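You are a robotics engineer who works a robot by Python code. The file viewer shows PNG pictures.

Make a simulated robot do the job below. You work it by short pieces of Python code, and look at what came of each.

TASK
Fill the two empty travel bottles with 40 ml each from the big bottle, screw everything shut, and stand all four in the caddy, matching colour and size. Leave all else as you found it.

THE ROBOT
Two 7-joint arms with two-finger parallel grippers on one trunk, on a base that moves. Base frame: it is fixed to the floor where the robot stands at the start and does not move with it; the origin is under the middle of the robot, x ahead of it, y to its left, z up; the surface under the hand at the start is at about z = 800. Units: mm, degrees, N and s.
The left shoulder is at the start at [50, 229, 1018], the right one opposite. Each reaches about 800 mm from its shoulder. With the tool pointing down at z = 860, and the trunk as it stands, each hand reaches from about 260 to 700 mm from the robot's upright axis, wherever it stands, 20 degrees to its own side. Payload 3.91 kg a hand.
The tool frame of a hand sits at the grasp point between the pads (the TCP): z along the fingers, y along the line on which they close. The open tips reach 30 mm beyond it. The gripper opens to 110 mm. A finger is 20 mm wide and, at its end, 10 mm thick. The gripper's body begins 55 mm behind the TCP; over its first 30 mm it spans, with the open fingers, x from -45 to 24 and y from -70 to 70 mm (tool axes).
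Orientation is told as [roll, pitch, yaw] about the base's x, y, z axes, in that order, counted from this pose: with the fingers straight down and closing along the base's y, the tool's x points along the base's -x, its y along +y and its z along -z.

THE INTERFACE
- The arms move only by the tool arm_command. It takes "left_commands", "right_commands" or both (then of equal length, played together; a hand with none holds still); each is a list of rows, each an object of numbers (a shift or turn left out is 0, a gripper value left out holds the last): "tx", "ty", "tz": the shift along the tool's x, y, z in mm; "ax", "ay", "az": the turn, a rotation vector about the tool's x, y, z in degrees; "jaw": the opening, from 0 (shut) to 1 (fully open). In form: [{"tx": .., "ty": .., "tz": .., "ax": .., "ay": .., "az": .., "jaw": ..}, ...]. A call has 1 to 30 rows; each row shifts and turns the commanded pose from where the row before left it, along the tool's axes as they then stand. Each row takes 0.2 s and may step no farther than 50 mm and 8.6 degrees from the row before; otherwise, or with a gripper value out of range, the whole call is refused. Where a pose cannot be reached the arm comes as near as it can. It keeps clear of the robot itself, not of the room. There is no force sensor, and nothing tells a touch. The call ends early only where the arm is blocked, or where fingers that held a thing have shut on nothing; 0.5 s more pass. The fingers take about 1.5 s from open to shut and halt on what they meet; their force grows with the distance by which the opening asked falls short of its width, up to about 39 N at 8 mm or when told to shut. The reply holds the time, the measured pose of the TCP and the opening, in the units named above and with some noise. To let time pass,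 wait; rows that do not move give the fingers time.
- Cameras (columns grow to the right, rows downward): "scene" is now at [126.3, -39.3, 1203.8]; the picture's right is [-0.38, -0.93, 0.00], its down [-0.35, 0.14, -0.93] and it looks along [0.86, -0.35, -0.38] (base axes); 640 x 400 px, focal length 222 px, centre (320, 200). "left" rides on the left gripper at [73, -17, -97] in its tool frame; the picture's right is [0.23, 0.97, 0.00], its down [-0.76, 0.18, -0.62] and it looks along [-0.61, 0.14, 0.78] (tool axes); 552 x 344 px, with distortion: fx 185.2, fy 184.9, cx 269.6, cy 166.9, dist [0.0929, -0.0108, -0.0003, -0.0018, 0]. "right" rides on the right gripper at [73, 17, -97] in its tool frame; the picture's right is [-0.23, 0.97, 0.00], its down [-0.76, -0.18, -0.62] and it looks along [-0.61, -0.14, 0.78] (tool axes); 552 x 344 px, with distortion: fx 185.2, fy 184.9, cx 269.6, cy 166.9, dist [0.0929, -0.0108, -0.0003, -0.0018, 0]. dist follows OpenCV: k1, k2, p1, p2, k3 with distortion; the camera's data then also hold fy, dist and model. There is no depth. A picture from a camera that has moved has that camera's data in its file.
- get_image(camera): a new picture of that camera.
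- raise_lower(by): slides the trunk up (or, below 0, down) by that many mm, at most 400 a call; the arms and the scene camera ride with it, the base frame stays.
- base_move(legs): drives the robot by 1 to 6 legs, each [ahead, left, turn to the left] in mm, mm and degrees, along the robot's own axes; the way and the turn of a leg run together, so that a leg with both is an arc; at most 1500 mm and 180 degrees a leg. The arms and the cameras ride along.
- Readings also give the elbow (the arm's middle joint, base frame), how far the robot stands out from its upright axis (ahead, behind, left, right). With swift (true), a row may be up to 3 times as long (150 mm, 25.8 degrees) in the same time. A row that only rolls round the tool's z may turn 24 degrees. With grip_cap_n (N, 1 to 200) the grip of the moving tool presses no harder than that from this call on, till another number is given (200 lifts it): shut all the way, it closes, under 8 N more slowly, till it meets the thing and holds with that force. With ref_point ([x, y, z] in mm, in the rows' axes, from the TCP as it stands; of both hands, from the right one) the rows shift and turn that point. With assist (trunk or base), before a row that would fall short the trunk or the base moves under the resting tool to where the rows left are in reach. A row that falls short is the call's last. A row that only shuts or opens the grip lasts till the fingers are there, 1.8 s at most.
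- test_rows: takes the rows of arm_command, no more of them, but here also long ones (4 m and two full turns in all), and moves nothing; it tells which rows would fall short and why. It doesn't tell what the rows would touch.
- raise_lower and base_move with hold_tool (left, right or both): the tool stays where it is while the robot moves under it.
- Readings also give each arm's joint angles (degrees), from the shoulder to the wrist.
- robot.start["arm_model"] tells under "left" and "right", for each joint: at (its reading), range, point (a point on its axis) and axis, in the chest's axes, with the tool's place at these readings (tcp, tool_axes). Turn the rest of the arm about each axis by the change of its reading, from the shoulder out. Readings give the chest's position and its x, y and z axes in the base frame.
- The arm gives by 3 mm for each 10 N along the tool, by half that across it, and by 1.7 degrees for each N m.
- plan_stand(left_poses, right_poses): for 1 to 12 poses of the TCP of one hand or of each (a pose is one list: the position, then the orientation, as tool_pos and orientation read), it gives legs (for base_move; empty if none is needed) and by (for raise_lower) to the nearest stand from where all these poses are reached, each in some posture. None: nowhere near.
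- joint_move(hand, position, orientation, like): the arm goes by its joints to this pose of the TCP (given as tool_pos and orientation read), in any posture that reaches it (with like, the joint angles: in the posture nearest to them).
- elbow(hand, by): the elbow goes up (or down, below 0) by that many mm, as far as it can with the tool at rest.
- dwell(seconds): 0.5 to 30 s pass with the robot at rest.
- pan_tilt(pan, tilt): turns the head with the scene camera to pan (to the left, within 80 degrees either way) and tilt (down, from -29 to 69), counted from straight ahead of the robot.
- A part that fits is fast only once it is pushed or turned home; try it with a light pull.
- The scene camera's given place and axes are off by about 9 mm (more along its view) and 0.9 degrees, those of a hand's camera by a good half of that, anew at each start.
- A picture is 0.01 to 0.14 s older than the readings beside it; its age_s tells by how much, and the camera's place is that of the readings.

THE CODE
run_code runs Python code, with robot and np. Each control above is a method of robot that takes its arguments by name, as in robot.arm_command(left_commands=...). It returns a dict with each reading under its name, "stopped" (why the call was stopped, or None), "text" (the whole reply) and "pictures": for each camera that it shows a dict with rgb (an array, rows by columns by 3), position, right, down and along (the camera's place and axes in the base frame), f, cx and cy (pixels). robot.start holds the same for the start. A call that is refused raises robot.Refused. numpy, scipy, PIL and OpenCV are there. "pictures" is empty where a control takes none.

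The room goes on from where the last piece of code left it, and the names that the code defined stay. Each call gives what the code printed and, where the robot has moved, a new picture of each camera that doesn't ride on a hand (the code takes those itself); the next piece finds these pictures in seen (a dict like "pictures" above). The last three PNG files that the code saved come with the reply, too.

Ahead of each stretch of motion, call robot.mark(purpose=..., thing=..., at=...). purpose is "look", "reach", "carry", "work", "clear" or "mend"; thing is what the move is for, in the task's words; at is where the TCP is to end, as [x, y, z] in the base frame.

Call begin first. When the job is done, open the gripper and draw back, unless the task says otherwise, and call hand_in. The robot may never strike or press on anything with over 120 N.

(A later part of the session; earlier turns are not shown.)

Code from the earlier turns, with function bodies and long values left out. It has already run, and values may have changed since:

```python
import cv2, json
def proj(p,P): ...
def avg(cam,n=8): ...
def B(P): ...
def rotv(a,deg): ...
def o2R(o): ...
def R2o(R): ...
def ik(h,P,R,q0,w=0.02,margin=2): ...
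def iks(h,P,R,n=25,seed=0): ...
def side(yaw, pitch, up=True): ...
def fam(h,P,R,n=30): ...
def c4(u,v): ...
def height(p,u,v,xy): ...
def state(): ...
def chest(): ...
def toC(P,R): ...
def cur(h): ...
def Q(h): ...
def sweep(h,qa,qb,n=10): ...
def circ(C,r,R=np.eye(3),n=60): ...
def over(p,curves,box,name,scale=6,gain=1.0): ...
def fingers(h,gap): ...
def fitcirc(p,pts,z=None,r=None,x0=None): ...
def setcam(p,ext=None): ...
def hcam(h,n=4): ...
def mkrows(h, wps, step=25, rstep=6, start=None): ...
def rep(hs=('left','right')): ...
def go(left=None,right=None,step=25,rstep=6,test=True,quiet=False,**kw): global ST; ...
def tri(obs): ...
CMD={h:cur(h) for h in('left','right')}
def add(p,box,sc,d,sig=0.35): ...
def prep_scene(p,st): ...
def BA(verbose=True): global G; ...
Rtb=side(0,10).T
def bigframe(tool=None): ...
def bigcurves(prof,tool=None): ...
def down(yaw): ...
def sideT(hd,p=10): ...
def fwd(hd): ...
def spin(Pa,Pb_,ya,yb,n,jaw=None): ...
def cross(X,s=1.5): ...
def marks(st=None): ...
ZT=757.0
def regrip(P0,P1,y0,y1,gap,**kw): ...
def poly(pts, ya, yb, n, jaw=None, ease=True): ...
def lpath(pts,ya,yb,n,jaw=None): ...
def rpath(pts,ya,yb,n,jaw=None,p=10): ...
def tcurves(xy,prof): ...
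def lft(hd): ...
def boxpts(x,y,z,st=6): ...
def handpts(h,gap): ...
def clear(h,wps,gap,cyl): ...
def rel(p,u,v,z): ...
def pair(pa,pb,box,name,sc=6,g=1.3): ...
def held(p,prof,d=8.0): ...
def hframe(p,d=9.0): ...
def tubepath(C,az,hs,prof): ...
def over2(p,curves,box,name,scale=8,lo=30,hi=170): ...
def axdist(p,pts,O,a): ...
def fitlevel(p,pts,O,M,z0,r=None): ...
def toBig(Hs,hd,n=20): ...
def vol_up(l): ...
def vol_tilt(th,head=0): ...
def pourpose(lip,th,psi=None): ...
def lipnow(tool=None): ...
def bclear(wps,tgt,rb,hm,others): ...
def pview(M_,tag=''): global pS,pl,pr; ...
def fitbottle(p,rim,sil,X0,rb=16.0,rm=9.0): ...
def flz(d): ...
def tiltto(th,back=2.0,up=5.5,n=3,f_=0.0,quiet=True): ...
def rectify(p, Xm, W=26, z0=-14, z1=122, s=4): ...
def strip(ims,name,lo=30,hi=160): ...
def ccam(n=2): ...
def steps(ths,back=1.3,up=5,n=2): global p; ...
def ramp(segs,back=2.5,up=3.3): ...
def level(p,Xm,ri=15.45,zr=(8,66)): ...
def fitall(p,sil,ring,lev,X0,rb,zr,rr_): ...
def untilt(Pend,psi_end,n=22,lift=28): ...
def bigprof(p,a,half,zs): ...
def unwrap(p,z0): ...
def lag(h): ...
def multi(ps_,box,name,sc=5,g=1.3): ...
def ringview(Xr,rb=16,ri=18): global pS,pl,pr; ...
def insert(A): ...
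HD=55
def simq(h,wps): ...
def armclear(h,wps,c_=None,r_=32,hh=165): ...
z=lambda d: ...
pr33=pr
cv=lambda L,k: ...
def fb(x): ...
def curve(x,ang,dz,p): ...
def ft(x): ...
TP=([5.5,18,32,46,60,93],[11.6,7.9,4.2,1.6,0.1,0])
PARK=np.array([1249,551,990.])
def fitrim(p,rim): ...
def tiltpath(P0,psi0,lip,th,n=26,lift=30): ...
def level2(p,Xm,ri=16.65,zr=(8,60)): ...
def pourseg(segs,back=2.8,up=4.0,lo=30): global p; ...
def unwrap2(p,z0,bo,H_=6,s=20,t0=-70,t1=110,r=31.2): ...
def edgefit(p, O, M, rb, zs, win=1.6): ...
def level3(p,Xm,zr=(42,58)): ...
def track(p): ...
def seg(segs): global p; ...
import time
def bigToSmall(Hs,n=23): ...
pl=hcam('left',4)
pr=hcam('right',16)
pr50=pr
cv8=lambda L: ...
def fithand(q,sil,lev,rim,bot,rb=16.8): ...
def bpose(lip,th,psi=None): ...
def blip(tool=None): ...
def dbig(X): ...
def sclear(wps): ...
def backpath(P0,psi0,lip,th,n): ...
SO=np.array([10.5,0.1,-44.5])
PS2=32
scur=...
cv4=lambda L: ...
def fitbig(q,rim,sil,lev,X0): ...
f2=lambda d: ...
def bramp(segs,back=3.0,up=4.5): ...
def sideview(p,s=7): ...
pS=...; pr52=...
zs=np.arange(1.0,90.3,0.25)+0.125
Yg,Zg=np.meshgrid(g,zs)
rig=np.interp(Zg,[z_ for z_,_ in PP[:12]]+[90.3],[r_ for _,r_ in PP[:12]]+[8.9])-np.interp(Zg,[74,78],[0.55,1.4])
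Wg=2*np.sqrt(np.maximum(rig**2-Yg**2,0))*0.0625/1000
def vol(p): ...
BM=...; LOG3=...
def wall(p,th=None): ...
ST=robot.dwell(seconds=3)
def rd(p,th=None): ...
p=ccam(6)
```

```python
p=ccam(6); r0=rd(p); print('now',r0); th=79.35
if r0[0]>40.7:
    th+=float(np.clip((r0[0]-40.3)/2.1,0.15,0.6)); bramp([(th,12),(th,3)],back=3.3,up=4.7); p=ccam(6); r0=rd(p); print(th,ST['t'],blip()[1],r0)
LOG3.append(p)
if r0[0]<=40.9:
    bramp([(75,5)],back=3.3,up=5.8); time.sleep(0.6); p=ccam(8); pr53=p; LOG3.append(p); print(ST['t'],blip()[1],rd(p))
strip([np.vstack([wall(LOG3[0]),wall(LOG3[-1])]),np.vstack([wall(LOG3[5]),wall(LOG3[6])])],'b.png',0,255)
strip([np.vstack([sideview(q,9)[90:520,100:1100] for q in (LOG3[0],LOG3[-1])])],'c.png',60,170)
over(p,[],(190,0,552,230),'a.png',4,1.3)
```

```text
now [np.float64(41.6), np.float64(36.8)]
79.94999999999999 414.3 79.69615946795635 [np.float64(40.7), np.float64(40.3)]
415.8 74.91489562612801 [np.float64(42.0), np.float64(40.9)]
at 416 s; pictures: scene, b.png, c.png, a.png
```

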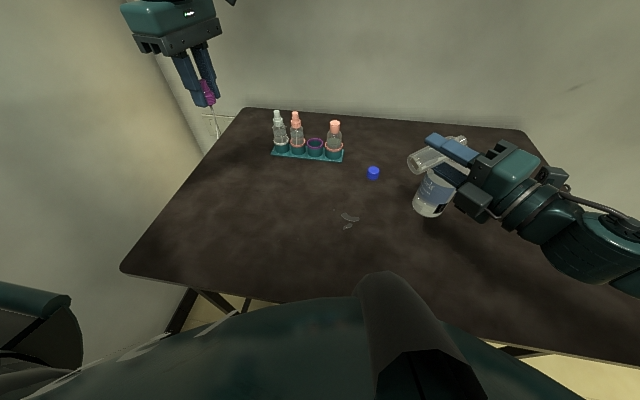

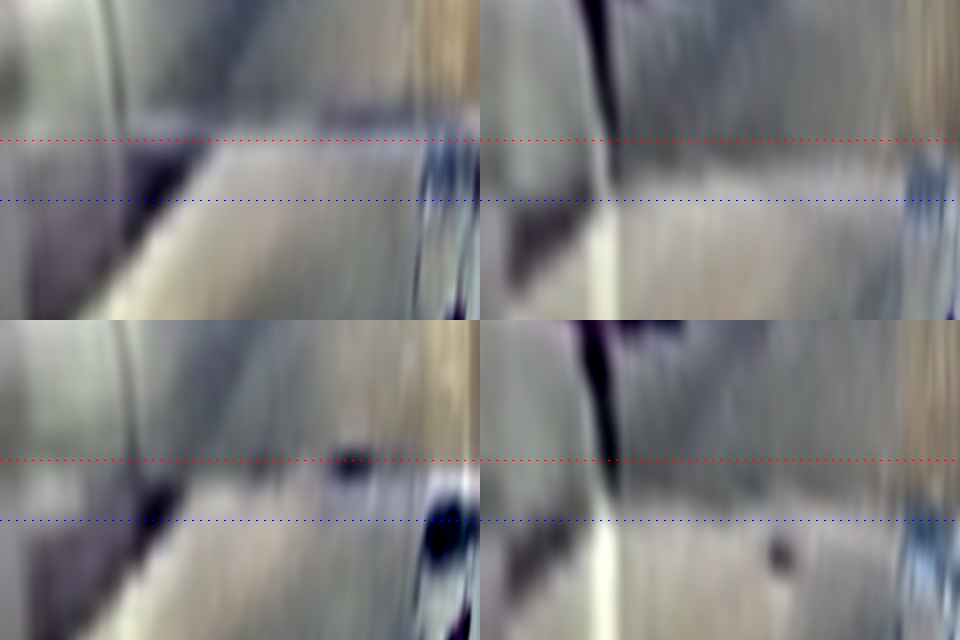

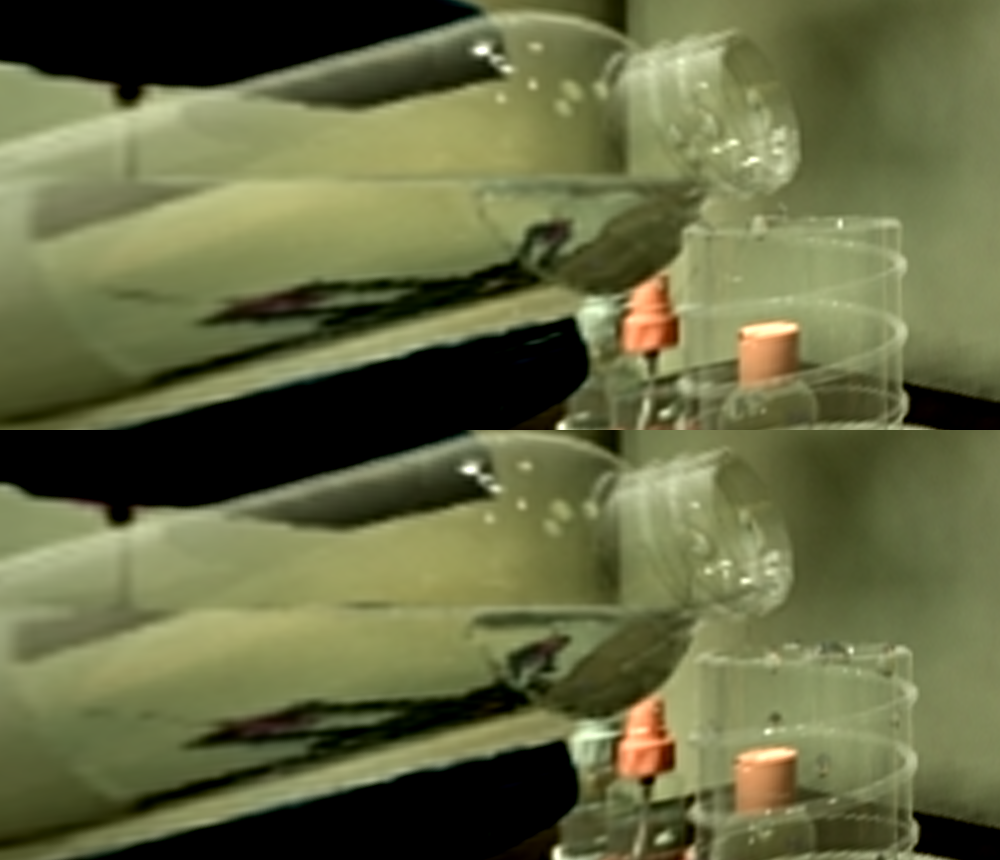

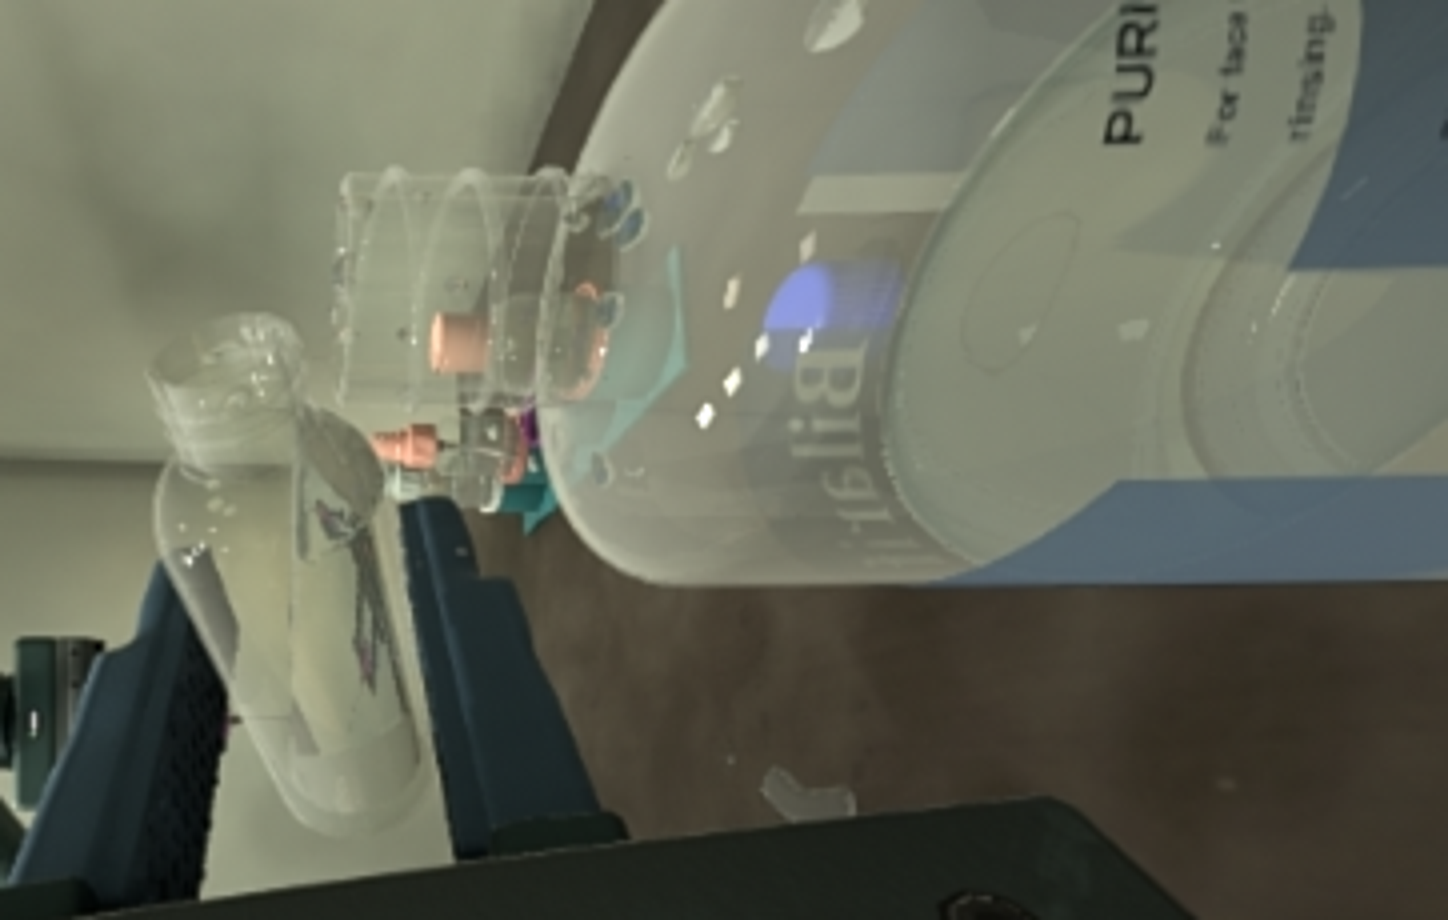

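```python
time.sleep(1.0); p=ccam(16); pr53=p; print(rd(p),rd(pr52))
strip([wall(pr52),wall(p)],'b.png',0,255)
pair(pr52,p,(225,75,305,215),'a.png',9,1.4)
```

```text
[np.float64(42.0), np.float64(40.9)] [np.float64(43.4), np.float64(42.8)]
at 416 s; pictures: b.png, a.png
```

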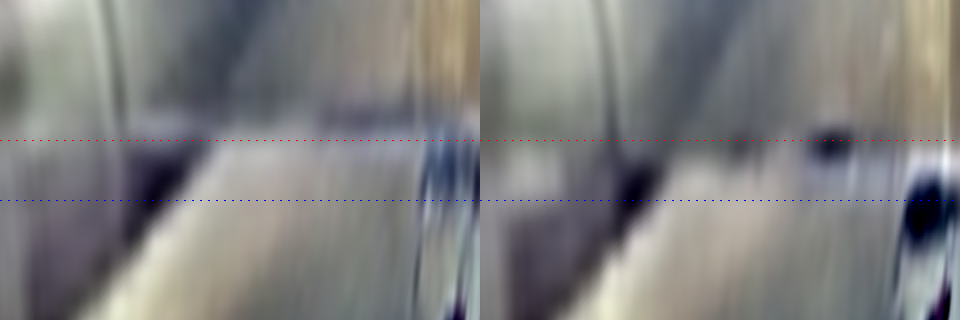

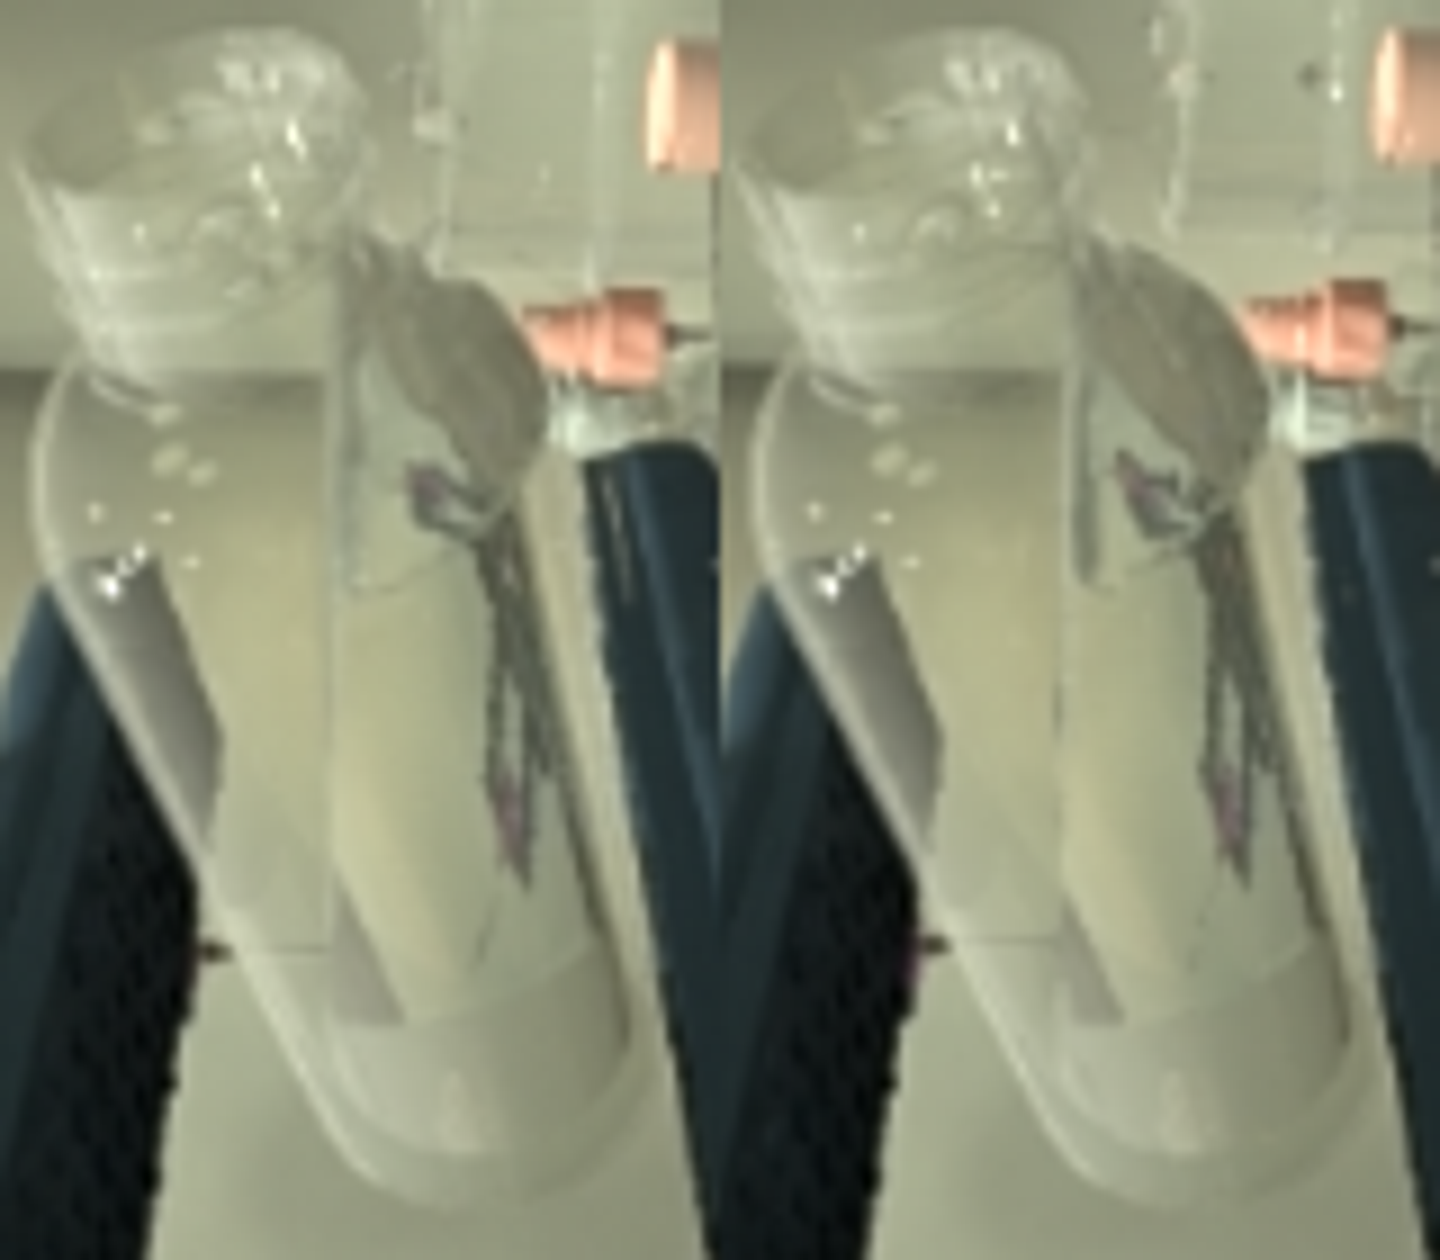

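```python
PN=np.array([1215.8,385.0,ZT+90.9]); HS=np.r_[(PN-10.5*fwd(HD))[:2],802.3]
l0,t0=blip(CMD['right']); l1=BM+12*lft(PS2)+[0,0,15]
back=backpath(B(HS),HD,l1,66,22)[::-1]
wp=[(*bpose(l0+[0,0,2],73),None,1),(*bpose(0.5*(l0+l1)+[0,0,1.5],70),None,1)]+back[:1]+back[2:]+[(B(HS+[0,0,2.5]),sideT(HD),None,1),(B(HS+[0,0,-1]),sideT(HD),None,2)]
sc=sclear(wp); print(sc.T,armclear('right',wp))
CU3=np.array([1216.4,385.8,867.]); AZP=112
Ph=tubepath(CU3,AZP,[97],TP)[0]; nR=len(mkrows('right',wp)[0])
lp=[(B(PARK),None,None,nR-8)]+lpath([PARK,np.r_[Ph[:2]+[3,18],992.],Ph],80,100,11)
if sc[2:,:2].min()>10 and armclear('right',wp)[0]>35:
    robot.mark(purpose='carry',thing='purple travel bottle',at=B(HS).tolist())
    ok=go(left=lp,right=wp); print(ok)
def threadview():
    global pl,pr,pS
    pl=hcam('left',6); pr=hcam('right',12); pS=setcam(prep_scene(avg('scene',6),ST)); P,R=cur('right'); M=R@Rtb
    cu=scur(cur('right'))+[np.array([P+M@(SO+[0,0,z_]) for z_ in(90.9,100,110)])]
    u,v=proj(pS,cu[0])[0].astype(int)
    over(pl,[],(220,40,330,190),'a.png',7,1.3); over(pr,cu,(130,0,430,260),'b.png',4,1.3); over(pS,cu,(u-45,v-65,u+45,v+40),'c.png',9,1.3)
threadview(); pr54=pr
```

```text
[[  3.6   8.5  12.5  16.2  21.4  29.8  41.2  54.6  68.1  80.2  93.7 108.3
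  123.5 139.  153.9 168.  181.2 192.7 202.2 209.7 214.8 217.6 218.2 218.2
  218.2]
 [  6.1   9.7  11.9  14.9  18.8  24.2  23.9  24.8  27.7  32.6  39.8  48.9
   57.9  66.   72.9  80.3  87.8  94.6 100.9 102.1 103.  103.3 103.4 103.4
  103.4]
 [102.  104.  105.  105.  106.  107.  109.  109.  110.  110.  108.  102.
   96.   89.   81.   73.   65.   56.   47.   38.   30.   22.   15.   12.
    9. ]] (65, 881)
left T [1220.7  372.9  967.1] err [-0.1 -2.1  3.1] [0.1 0.2 0.1] gap 22.4 q [110.4  29.9 -91.7  99.5 109.1 -95.6 170.6] elb [1104.4  649.3 1121.8]
right T [1209.9  376.9  802.5] err [0.1 0.5 1.2] [ 0.4 -0.4 -0.1] gap 33.1 q [ 60.2  27.4 -96.8 114.  -26.1 -34.8 -91.5] elb [1085.8  -71.8  884.8]
True
at 423 s; pictures: scene, a.png, b.png, c.png
```

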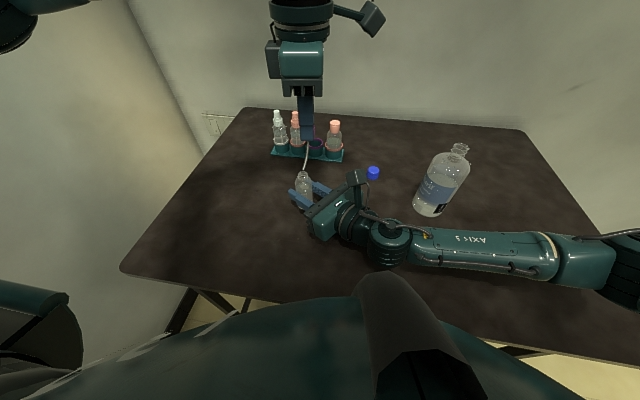

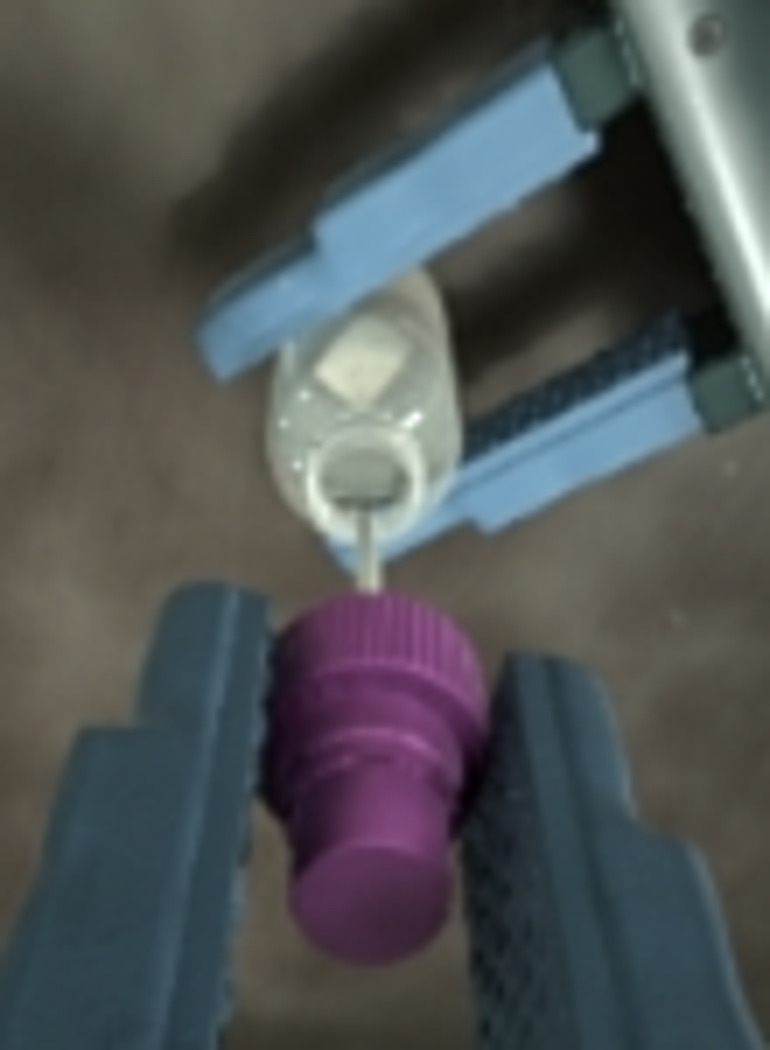

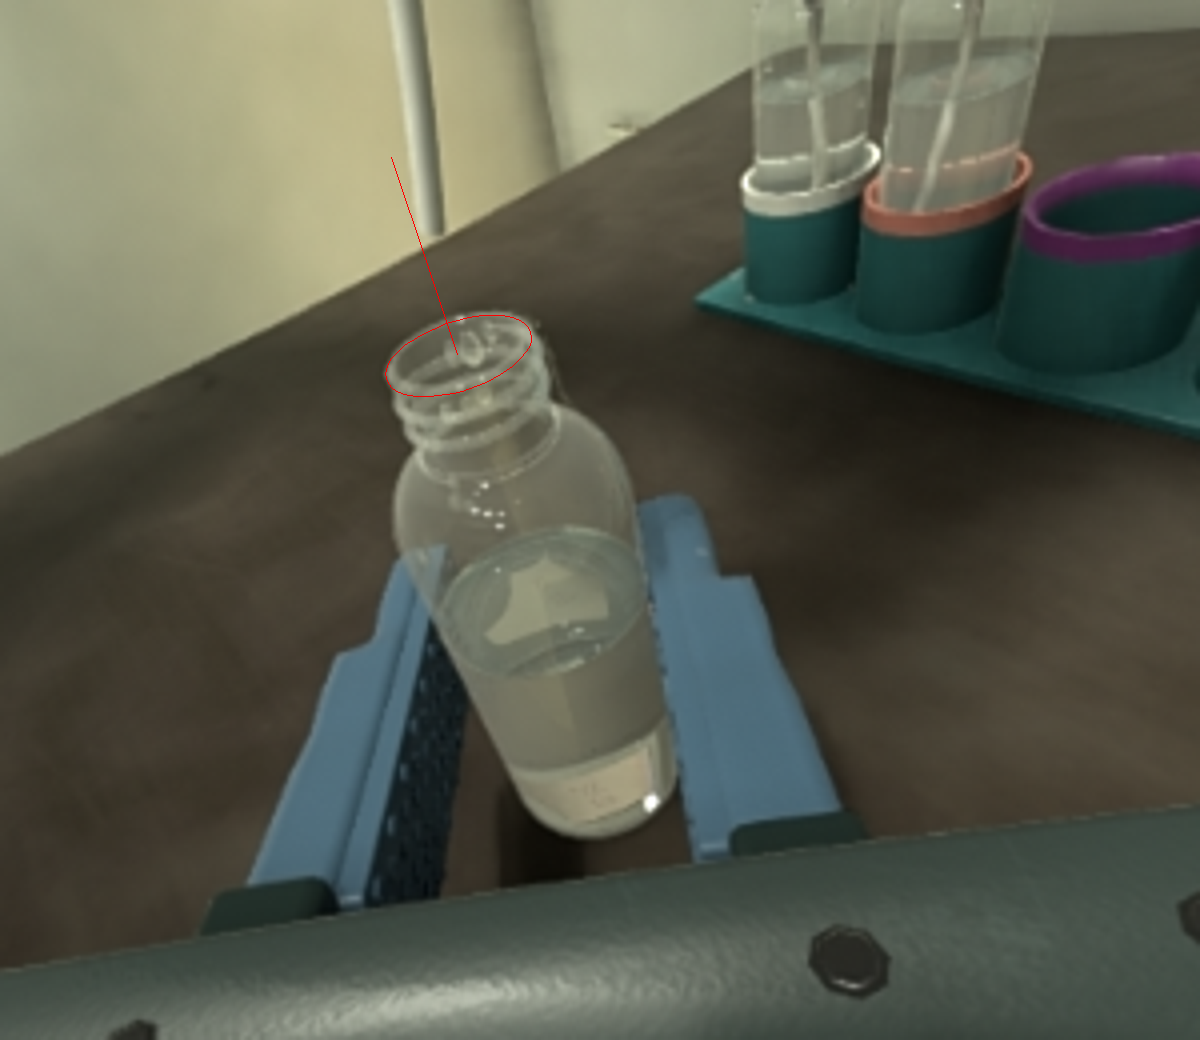

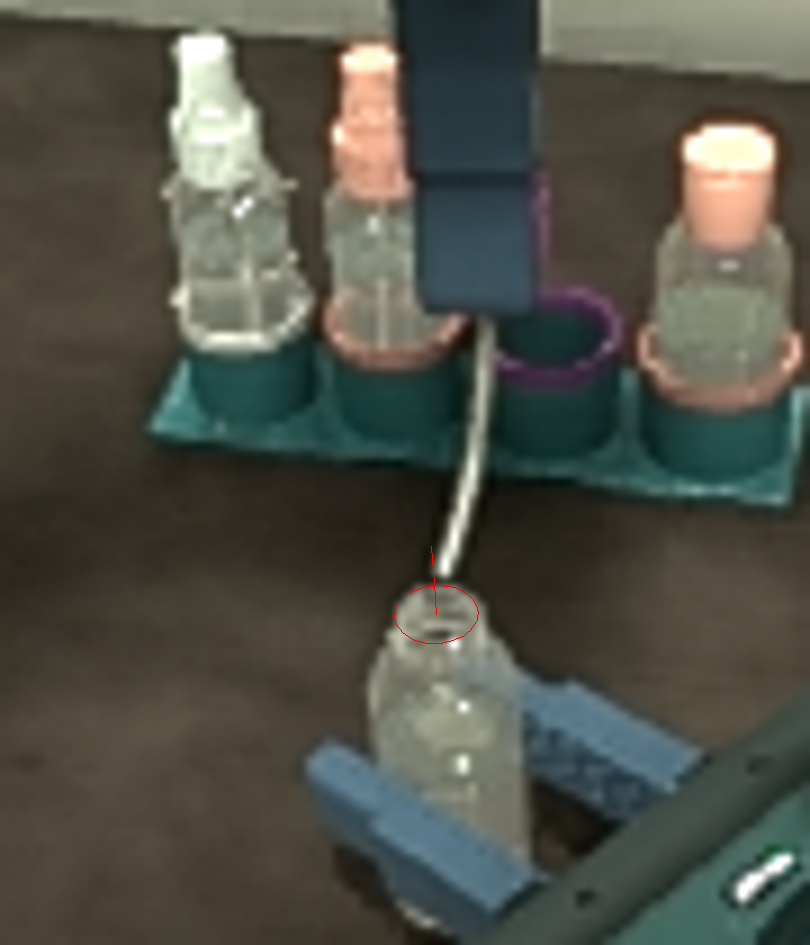

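```python
def unwrap3(p,z0,H_=6,s=20,r=16.45):
    P,R=p['tool']; M=R@Rtb; O=P+M@SO
    t,z_=np.meshgrid(np.radians(np.arange(-80,280,0.3)),z0+H_-np.arange(2*H_*s)/s)
    X=np.stack([r*np.cos(t),r*np.sin(t),z_],-1).reshape(-1,3)@M.T+O
    uv=(proj(p,X)-0.5).reshape(*t.shape,2).astype(np.float32); im=cv2.remap(p['rgbf'].astype(np.float32),uv[...,0],uv[...,1],cv2.INTER_CUBIC)
    im[H_*s,::12]=(255,0,0); im[H_*s,1::12]=(255,0,0); return im
strip([np.vstack([unwrap3(pr50,53),unwrap3(pr54,50.5)])],'a.png',60,135)
pair(pr50,pr54,(220,100,310,215),'b.png',8,1.5)
```

```text
at 423 s; pictures: a.png, b.png
```

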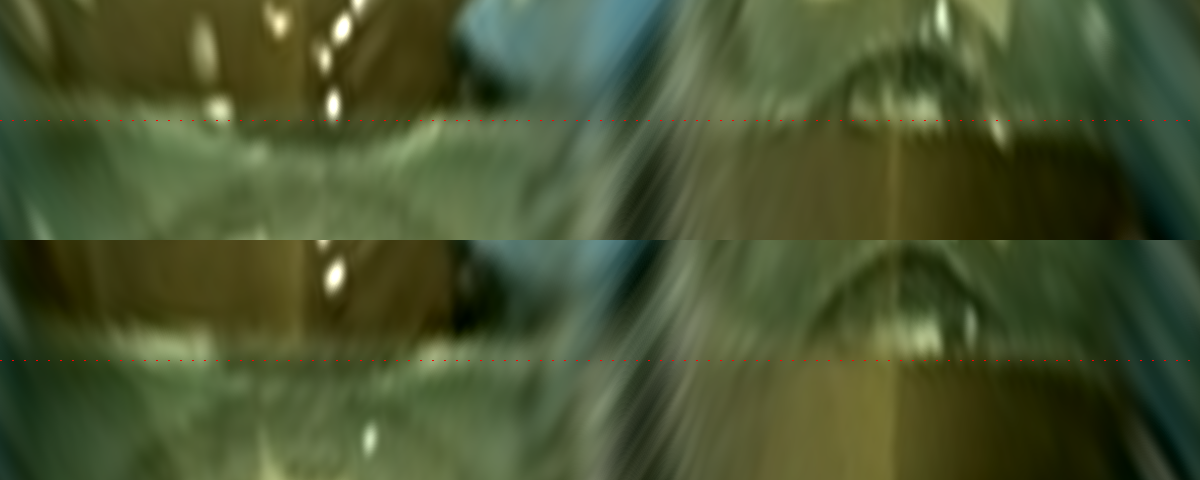

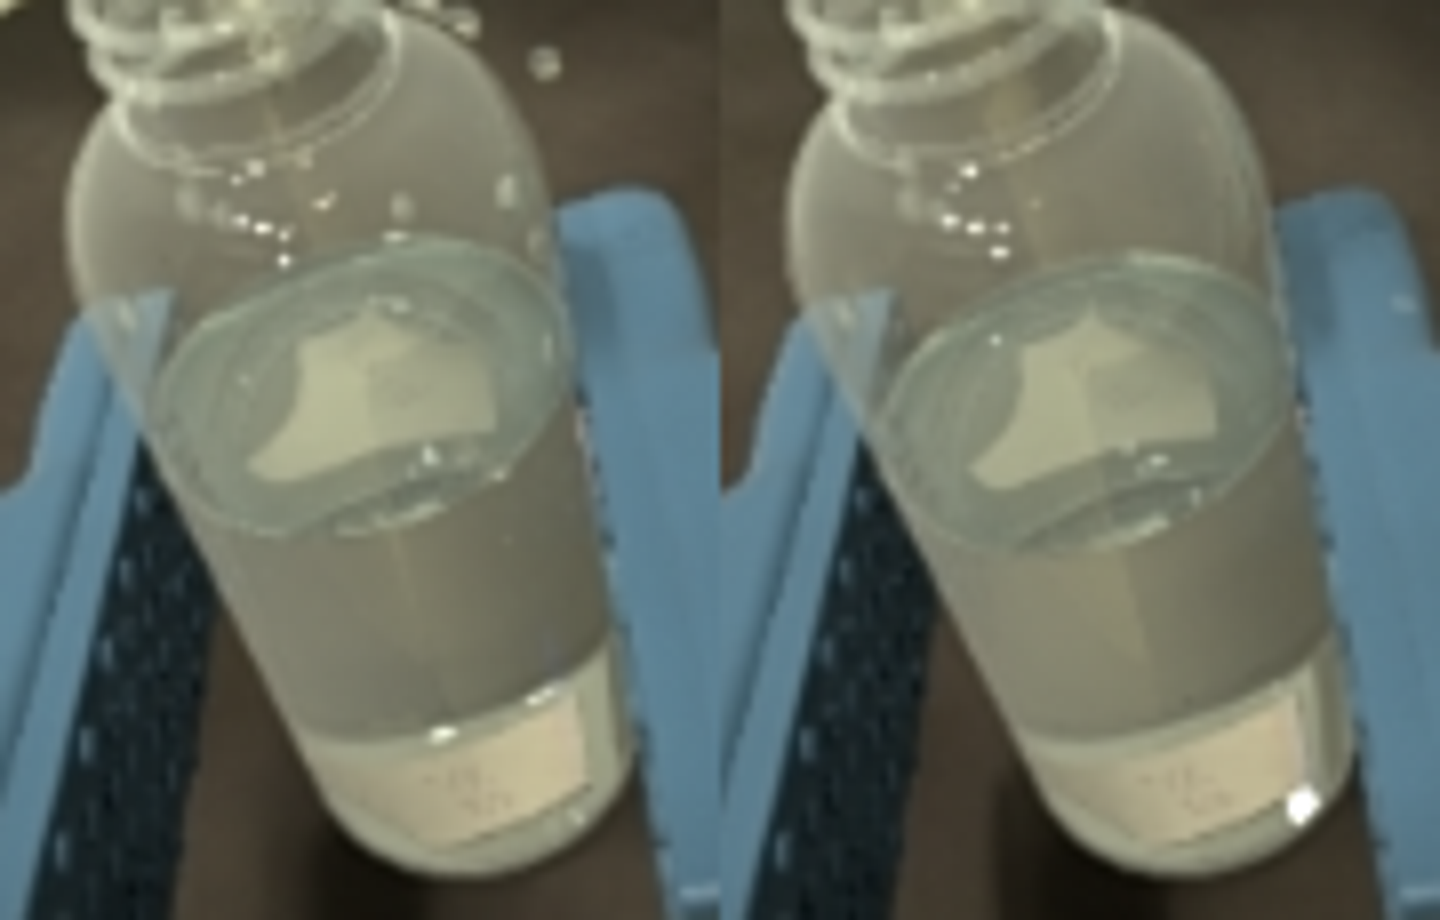

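```python
CU3=CU3+[-0.5,1.0,0]
pts=tubepath(CU3,AZP,[90,84,78,70,61,50,37,25,18,14.5],TP)
robot.mark(purpose='carry',thing='spray cap of the purple travel bottle',at=B(CU3+[0,0,4]).tolist())
ok=go(left=[(B(x),None,None,1) for x in pts]); rep(['right'])
pl=hcam('left',6); pr=hcam('right',8); pr55=pr; pl55=pl
P,R=cur('right'); M=R@Rtb; cu=[circ(P+M@(SO+[0,0,z_]),r_,M) for z_,r_ in((90.9,8.85),(94.5,11.3),(107,11.3))]
over(pr,cu,(190,10,330,150),'b.png',8,1.4)
P,R=cur('left'); over(pl,[circ(P+R[:,2]*(111+14.5-z_),r_) for z_,r_ in((66,16.9),(3,16.9))],(230,60,320,190),'a.png',8,1.3)
```

```text
left T [1214.1  386.6  884.8] err [-1.8 -0.1  3.3] [0.1 0.2 0.1] gap 22.4 q [103.8  33.4 -97.2 106.2 101.3 -87.4 172.1] elb [1107.5  667.4 1085.1]
right T [1209.9  376.9  802.5] err [0.1 0.5 1.2] [ 0.5 -0.4  0. ] gap 33.1 q [ 60.4  27.4 -96.8 114.1 -25.9 -34.9 -91.5] elb [1086.9  -71.2  879.2]
at 425 s; pictures: scene, b.png, a.png
```

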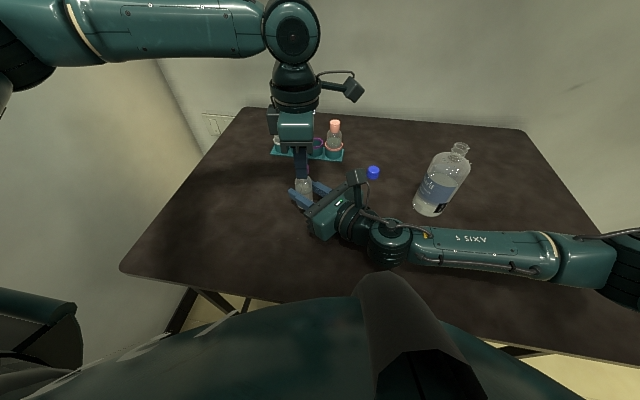

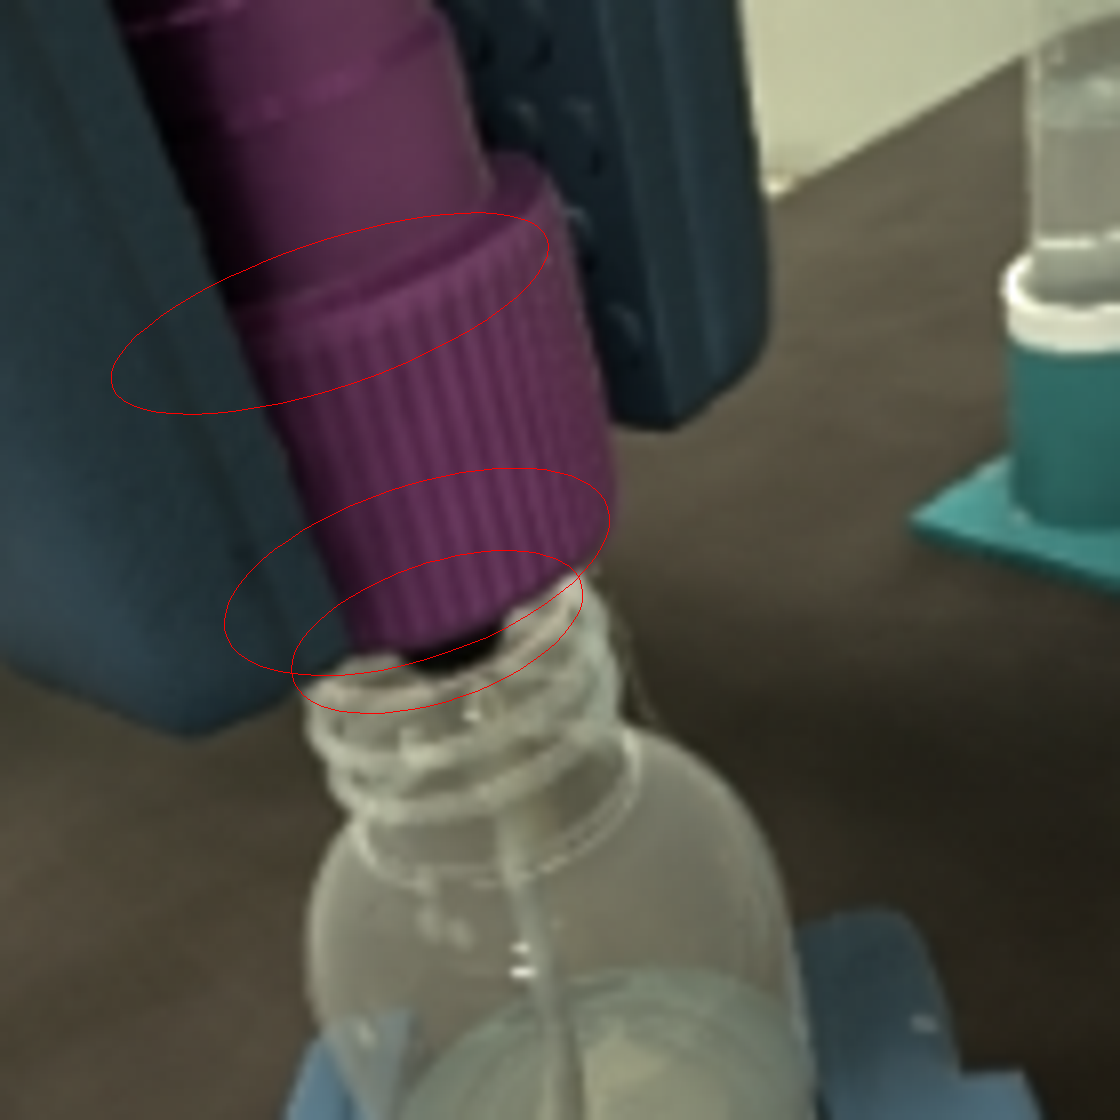

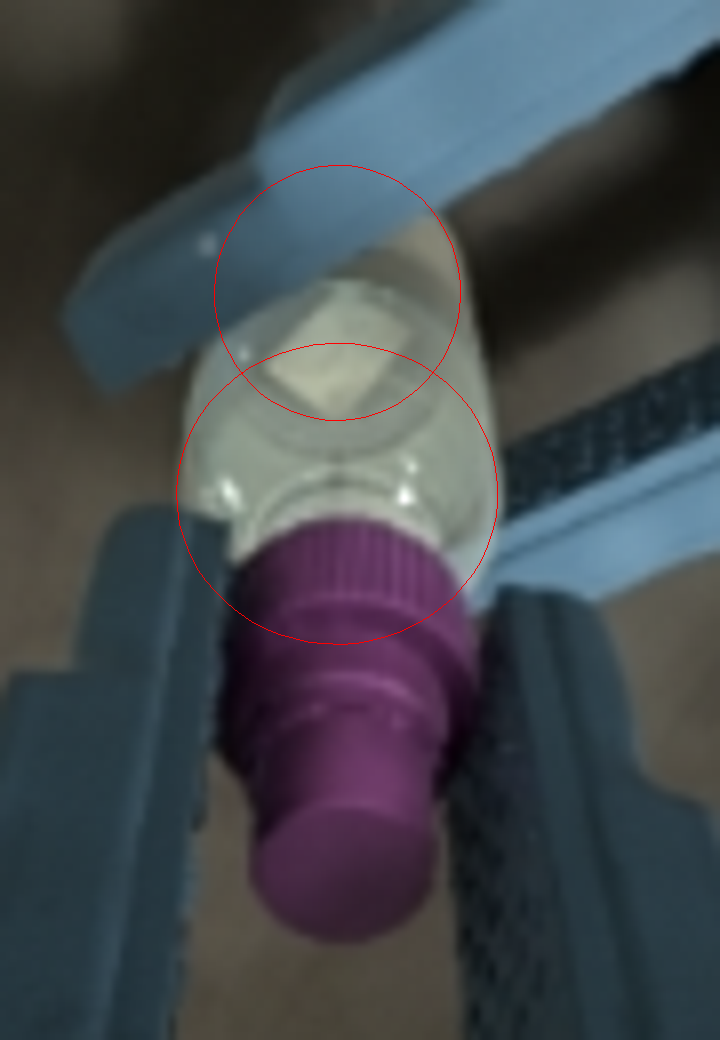

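```python
CU3[2]=864.8; z=lambda d:CU3+[0,0,d]
robot.mark(purpose='work',thing='spray cap of the purple travel bottle',at=B(CU3).tolist())
ok=go(left=[(B(z(7)),None,None,2),(B(z(3.6)),None,None,2)]); rep(['right']); pr56=hcam('right',4)
if cur('left')[0][2]<874.5:
    ok=go(left=spin(z(3.6),z(3.3),100,70,3)+spin(z(3.3),z(1.1),70,-230,13)); rep(['right']); print(lag('left'))
pl=hcam('left',6); pr=hcam('right',8); pr57=pr; pl57=pl
multi([pr56,pr57,pr33],(200,10,310,220),'b.png',5,1.4); over(pl,[],(230,60,320,190),'a.png',6,1.3)
```

```text
left T [1215.7  385.8  872.2] err [-0.2 -1.   3.8] [0.3 0.1 0.2] gap 22.4 q [102.6  33.4 -98.  106.7  99.8 -86.4 172.5] elb [1105.5  666.2 1078.3]
right T [1209.8  377.   802.4] err [-0.   0.6  1.1] [ 0.4 -0.3 -0.2] gap 33.1 q [ 60.4  27.4 -96.8 114.1 -25.9 -34.9 -91.5] elb [1086.9  -71.2  879.2]
left T [1214.7  386.8  870.2] err [-1.2 -0.   4.3] [ 0.1 -0.2  0.2] gap 22.4 q [  92.7   34.   -86.8  106.9   93.5  -93.8 -156.5] elb [1109.4  667.  1039. ]
right T [1209.9  376.9  802.5] err [0.1 0.5 1.2] [ 0.2 -0.4 -0.2] gap 33.1 q [ 60.3  27.4 -96.9 114.  -26.  -35.  -91.6] elb [1086.9  -71.2  879.2]
0.20017427907742563
at 429 s; pictures: scene, b.png, a.png
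```

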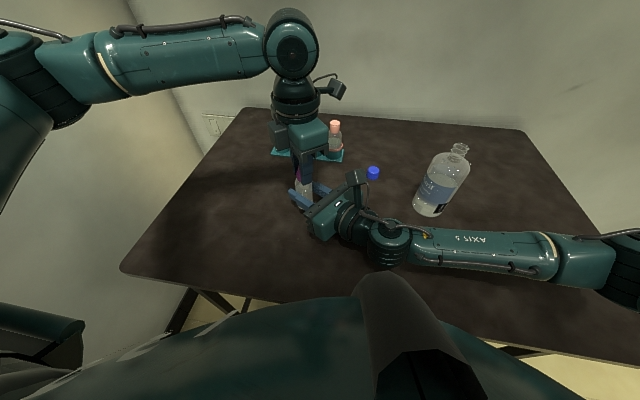

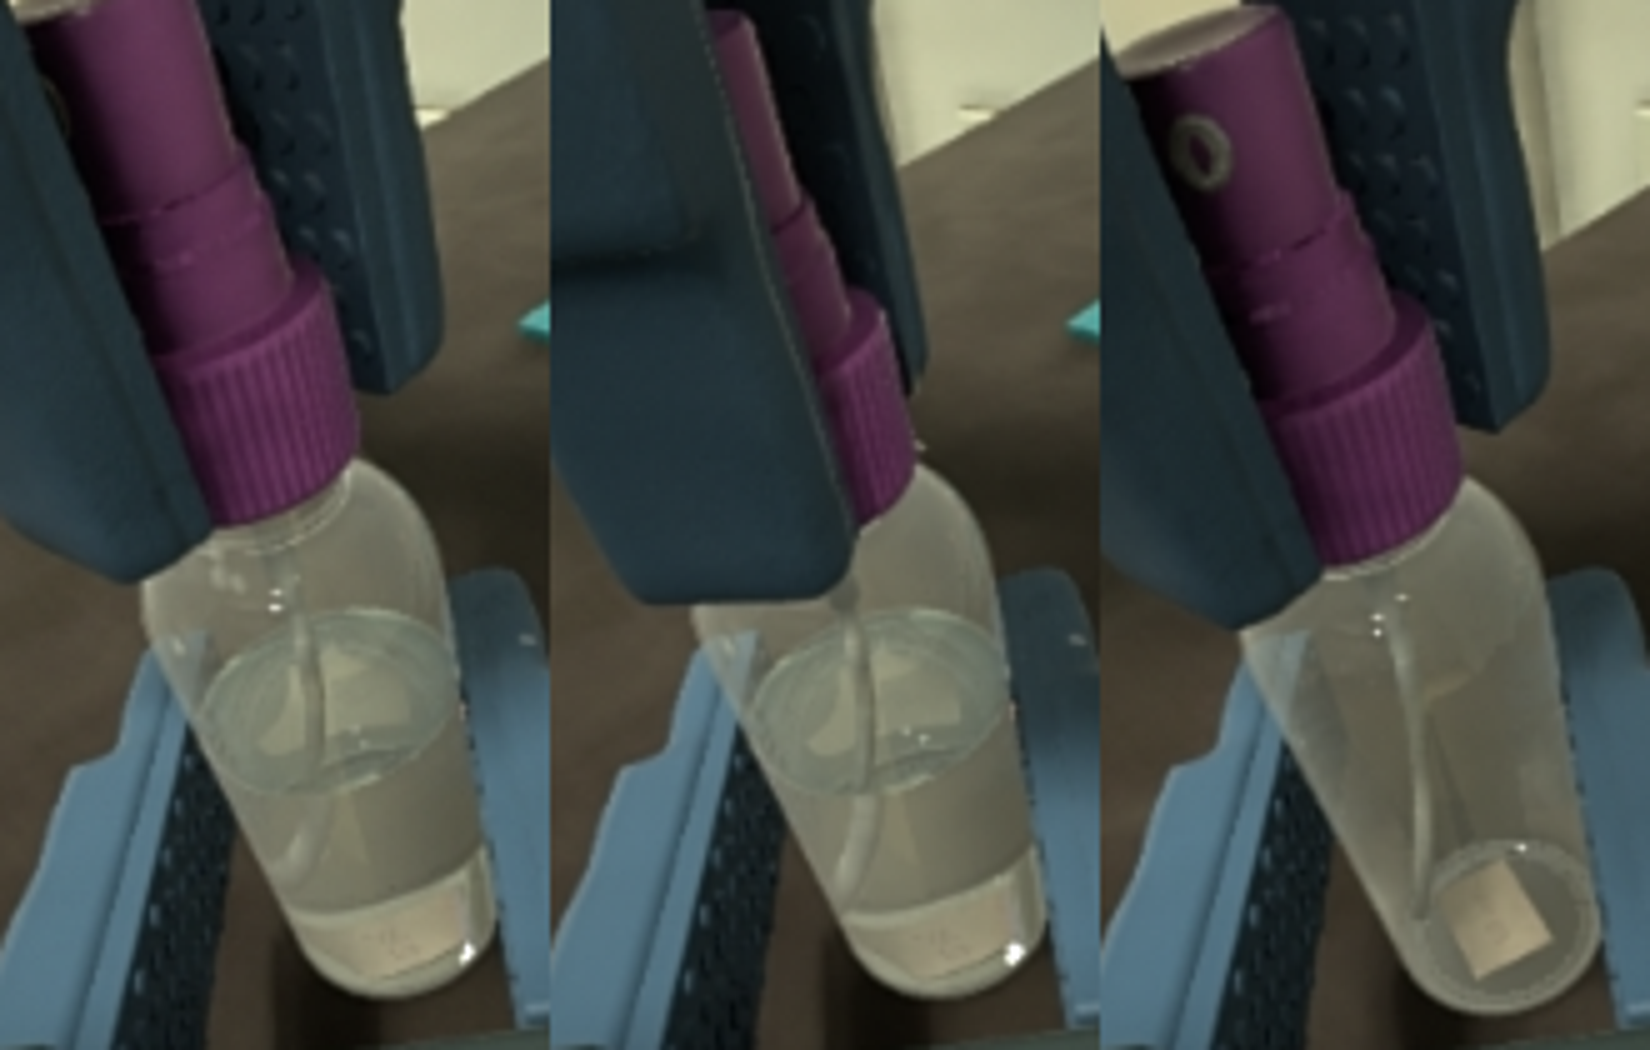

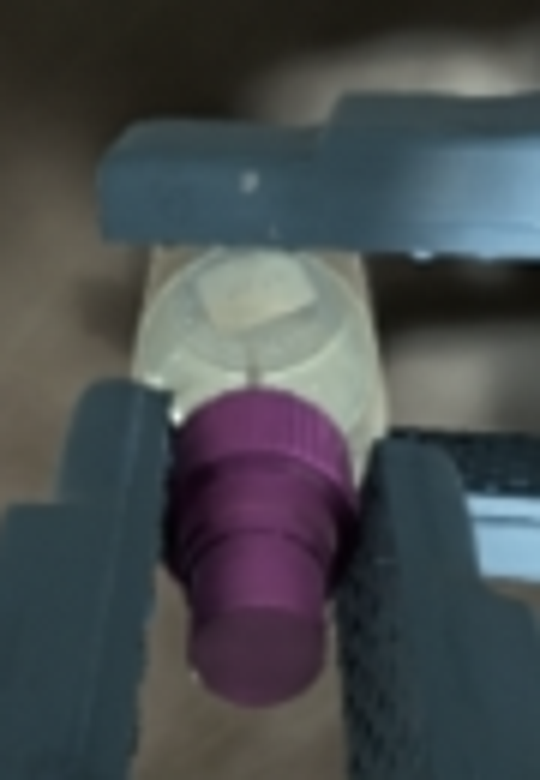

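```python
ok=regrip(z(1.1),z(1.6),-230,95,32,quiet=True); print(ok,ST['left_finger_gap'],lag('left')); l00=lag('left')
ps=[hcam('left',2)]; prs=[hcam('right',2)]
y=-95; ok=go(left=spin(z(1.6),z(0.1),95,y,9),quiet=True); print(y,round(lag('left'),2),cur('left')[0][2]); ps.append(hcam('left',2)); prs.append(hcam('right',2))
for i in range(2):
    if lag('left')>0.9: break
    go(left=spin(z(0.1),z(0),y,y-24,3),quiet=True); y-=24; print(y,round(lag('left'),2),cur('left')[0][2]); ps.append(hcam('left',2)); prs.append(hcam('right',2))
rep()
multi(prs,(200,10,310,220),'b.png',4,1.4); multi(ps,(240,70,310,190),'a.png',6,1.4)
```

```text
True 22.4 0.1999999492303872
-95 0.2 865.1
-119 0.9 865.0
-143 0.9 865.3
left T [1216.1  386.6  865.3] err [ 0.2 -0.2  0.5] [ 0.1 -0.   0.9] gap 22.5 q [ 94.4  33.9 -89.4 106.9  94.3 -92.  -68.7] elb [1112.2  669.3 1044.5]
right T [1209.9  376.8  802.5] err [0.2 0.4 1.2] [ 0.5 -0.4 -0.8] gap 33.1 q [ 59.9  27.2 -96.7 114.2 -26.3 -35.9 -91.5] elb [1084.5  -71.1  880.1]
at 439 s; pictures: scene, b.png, a.png
```

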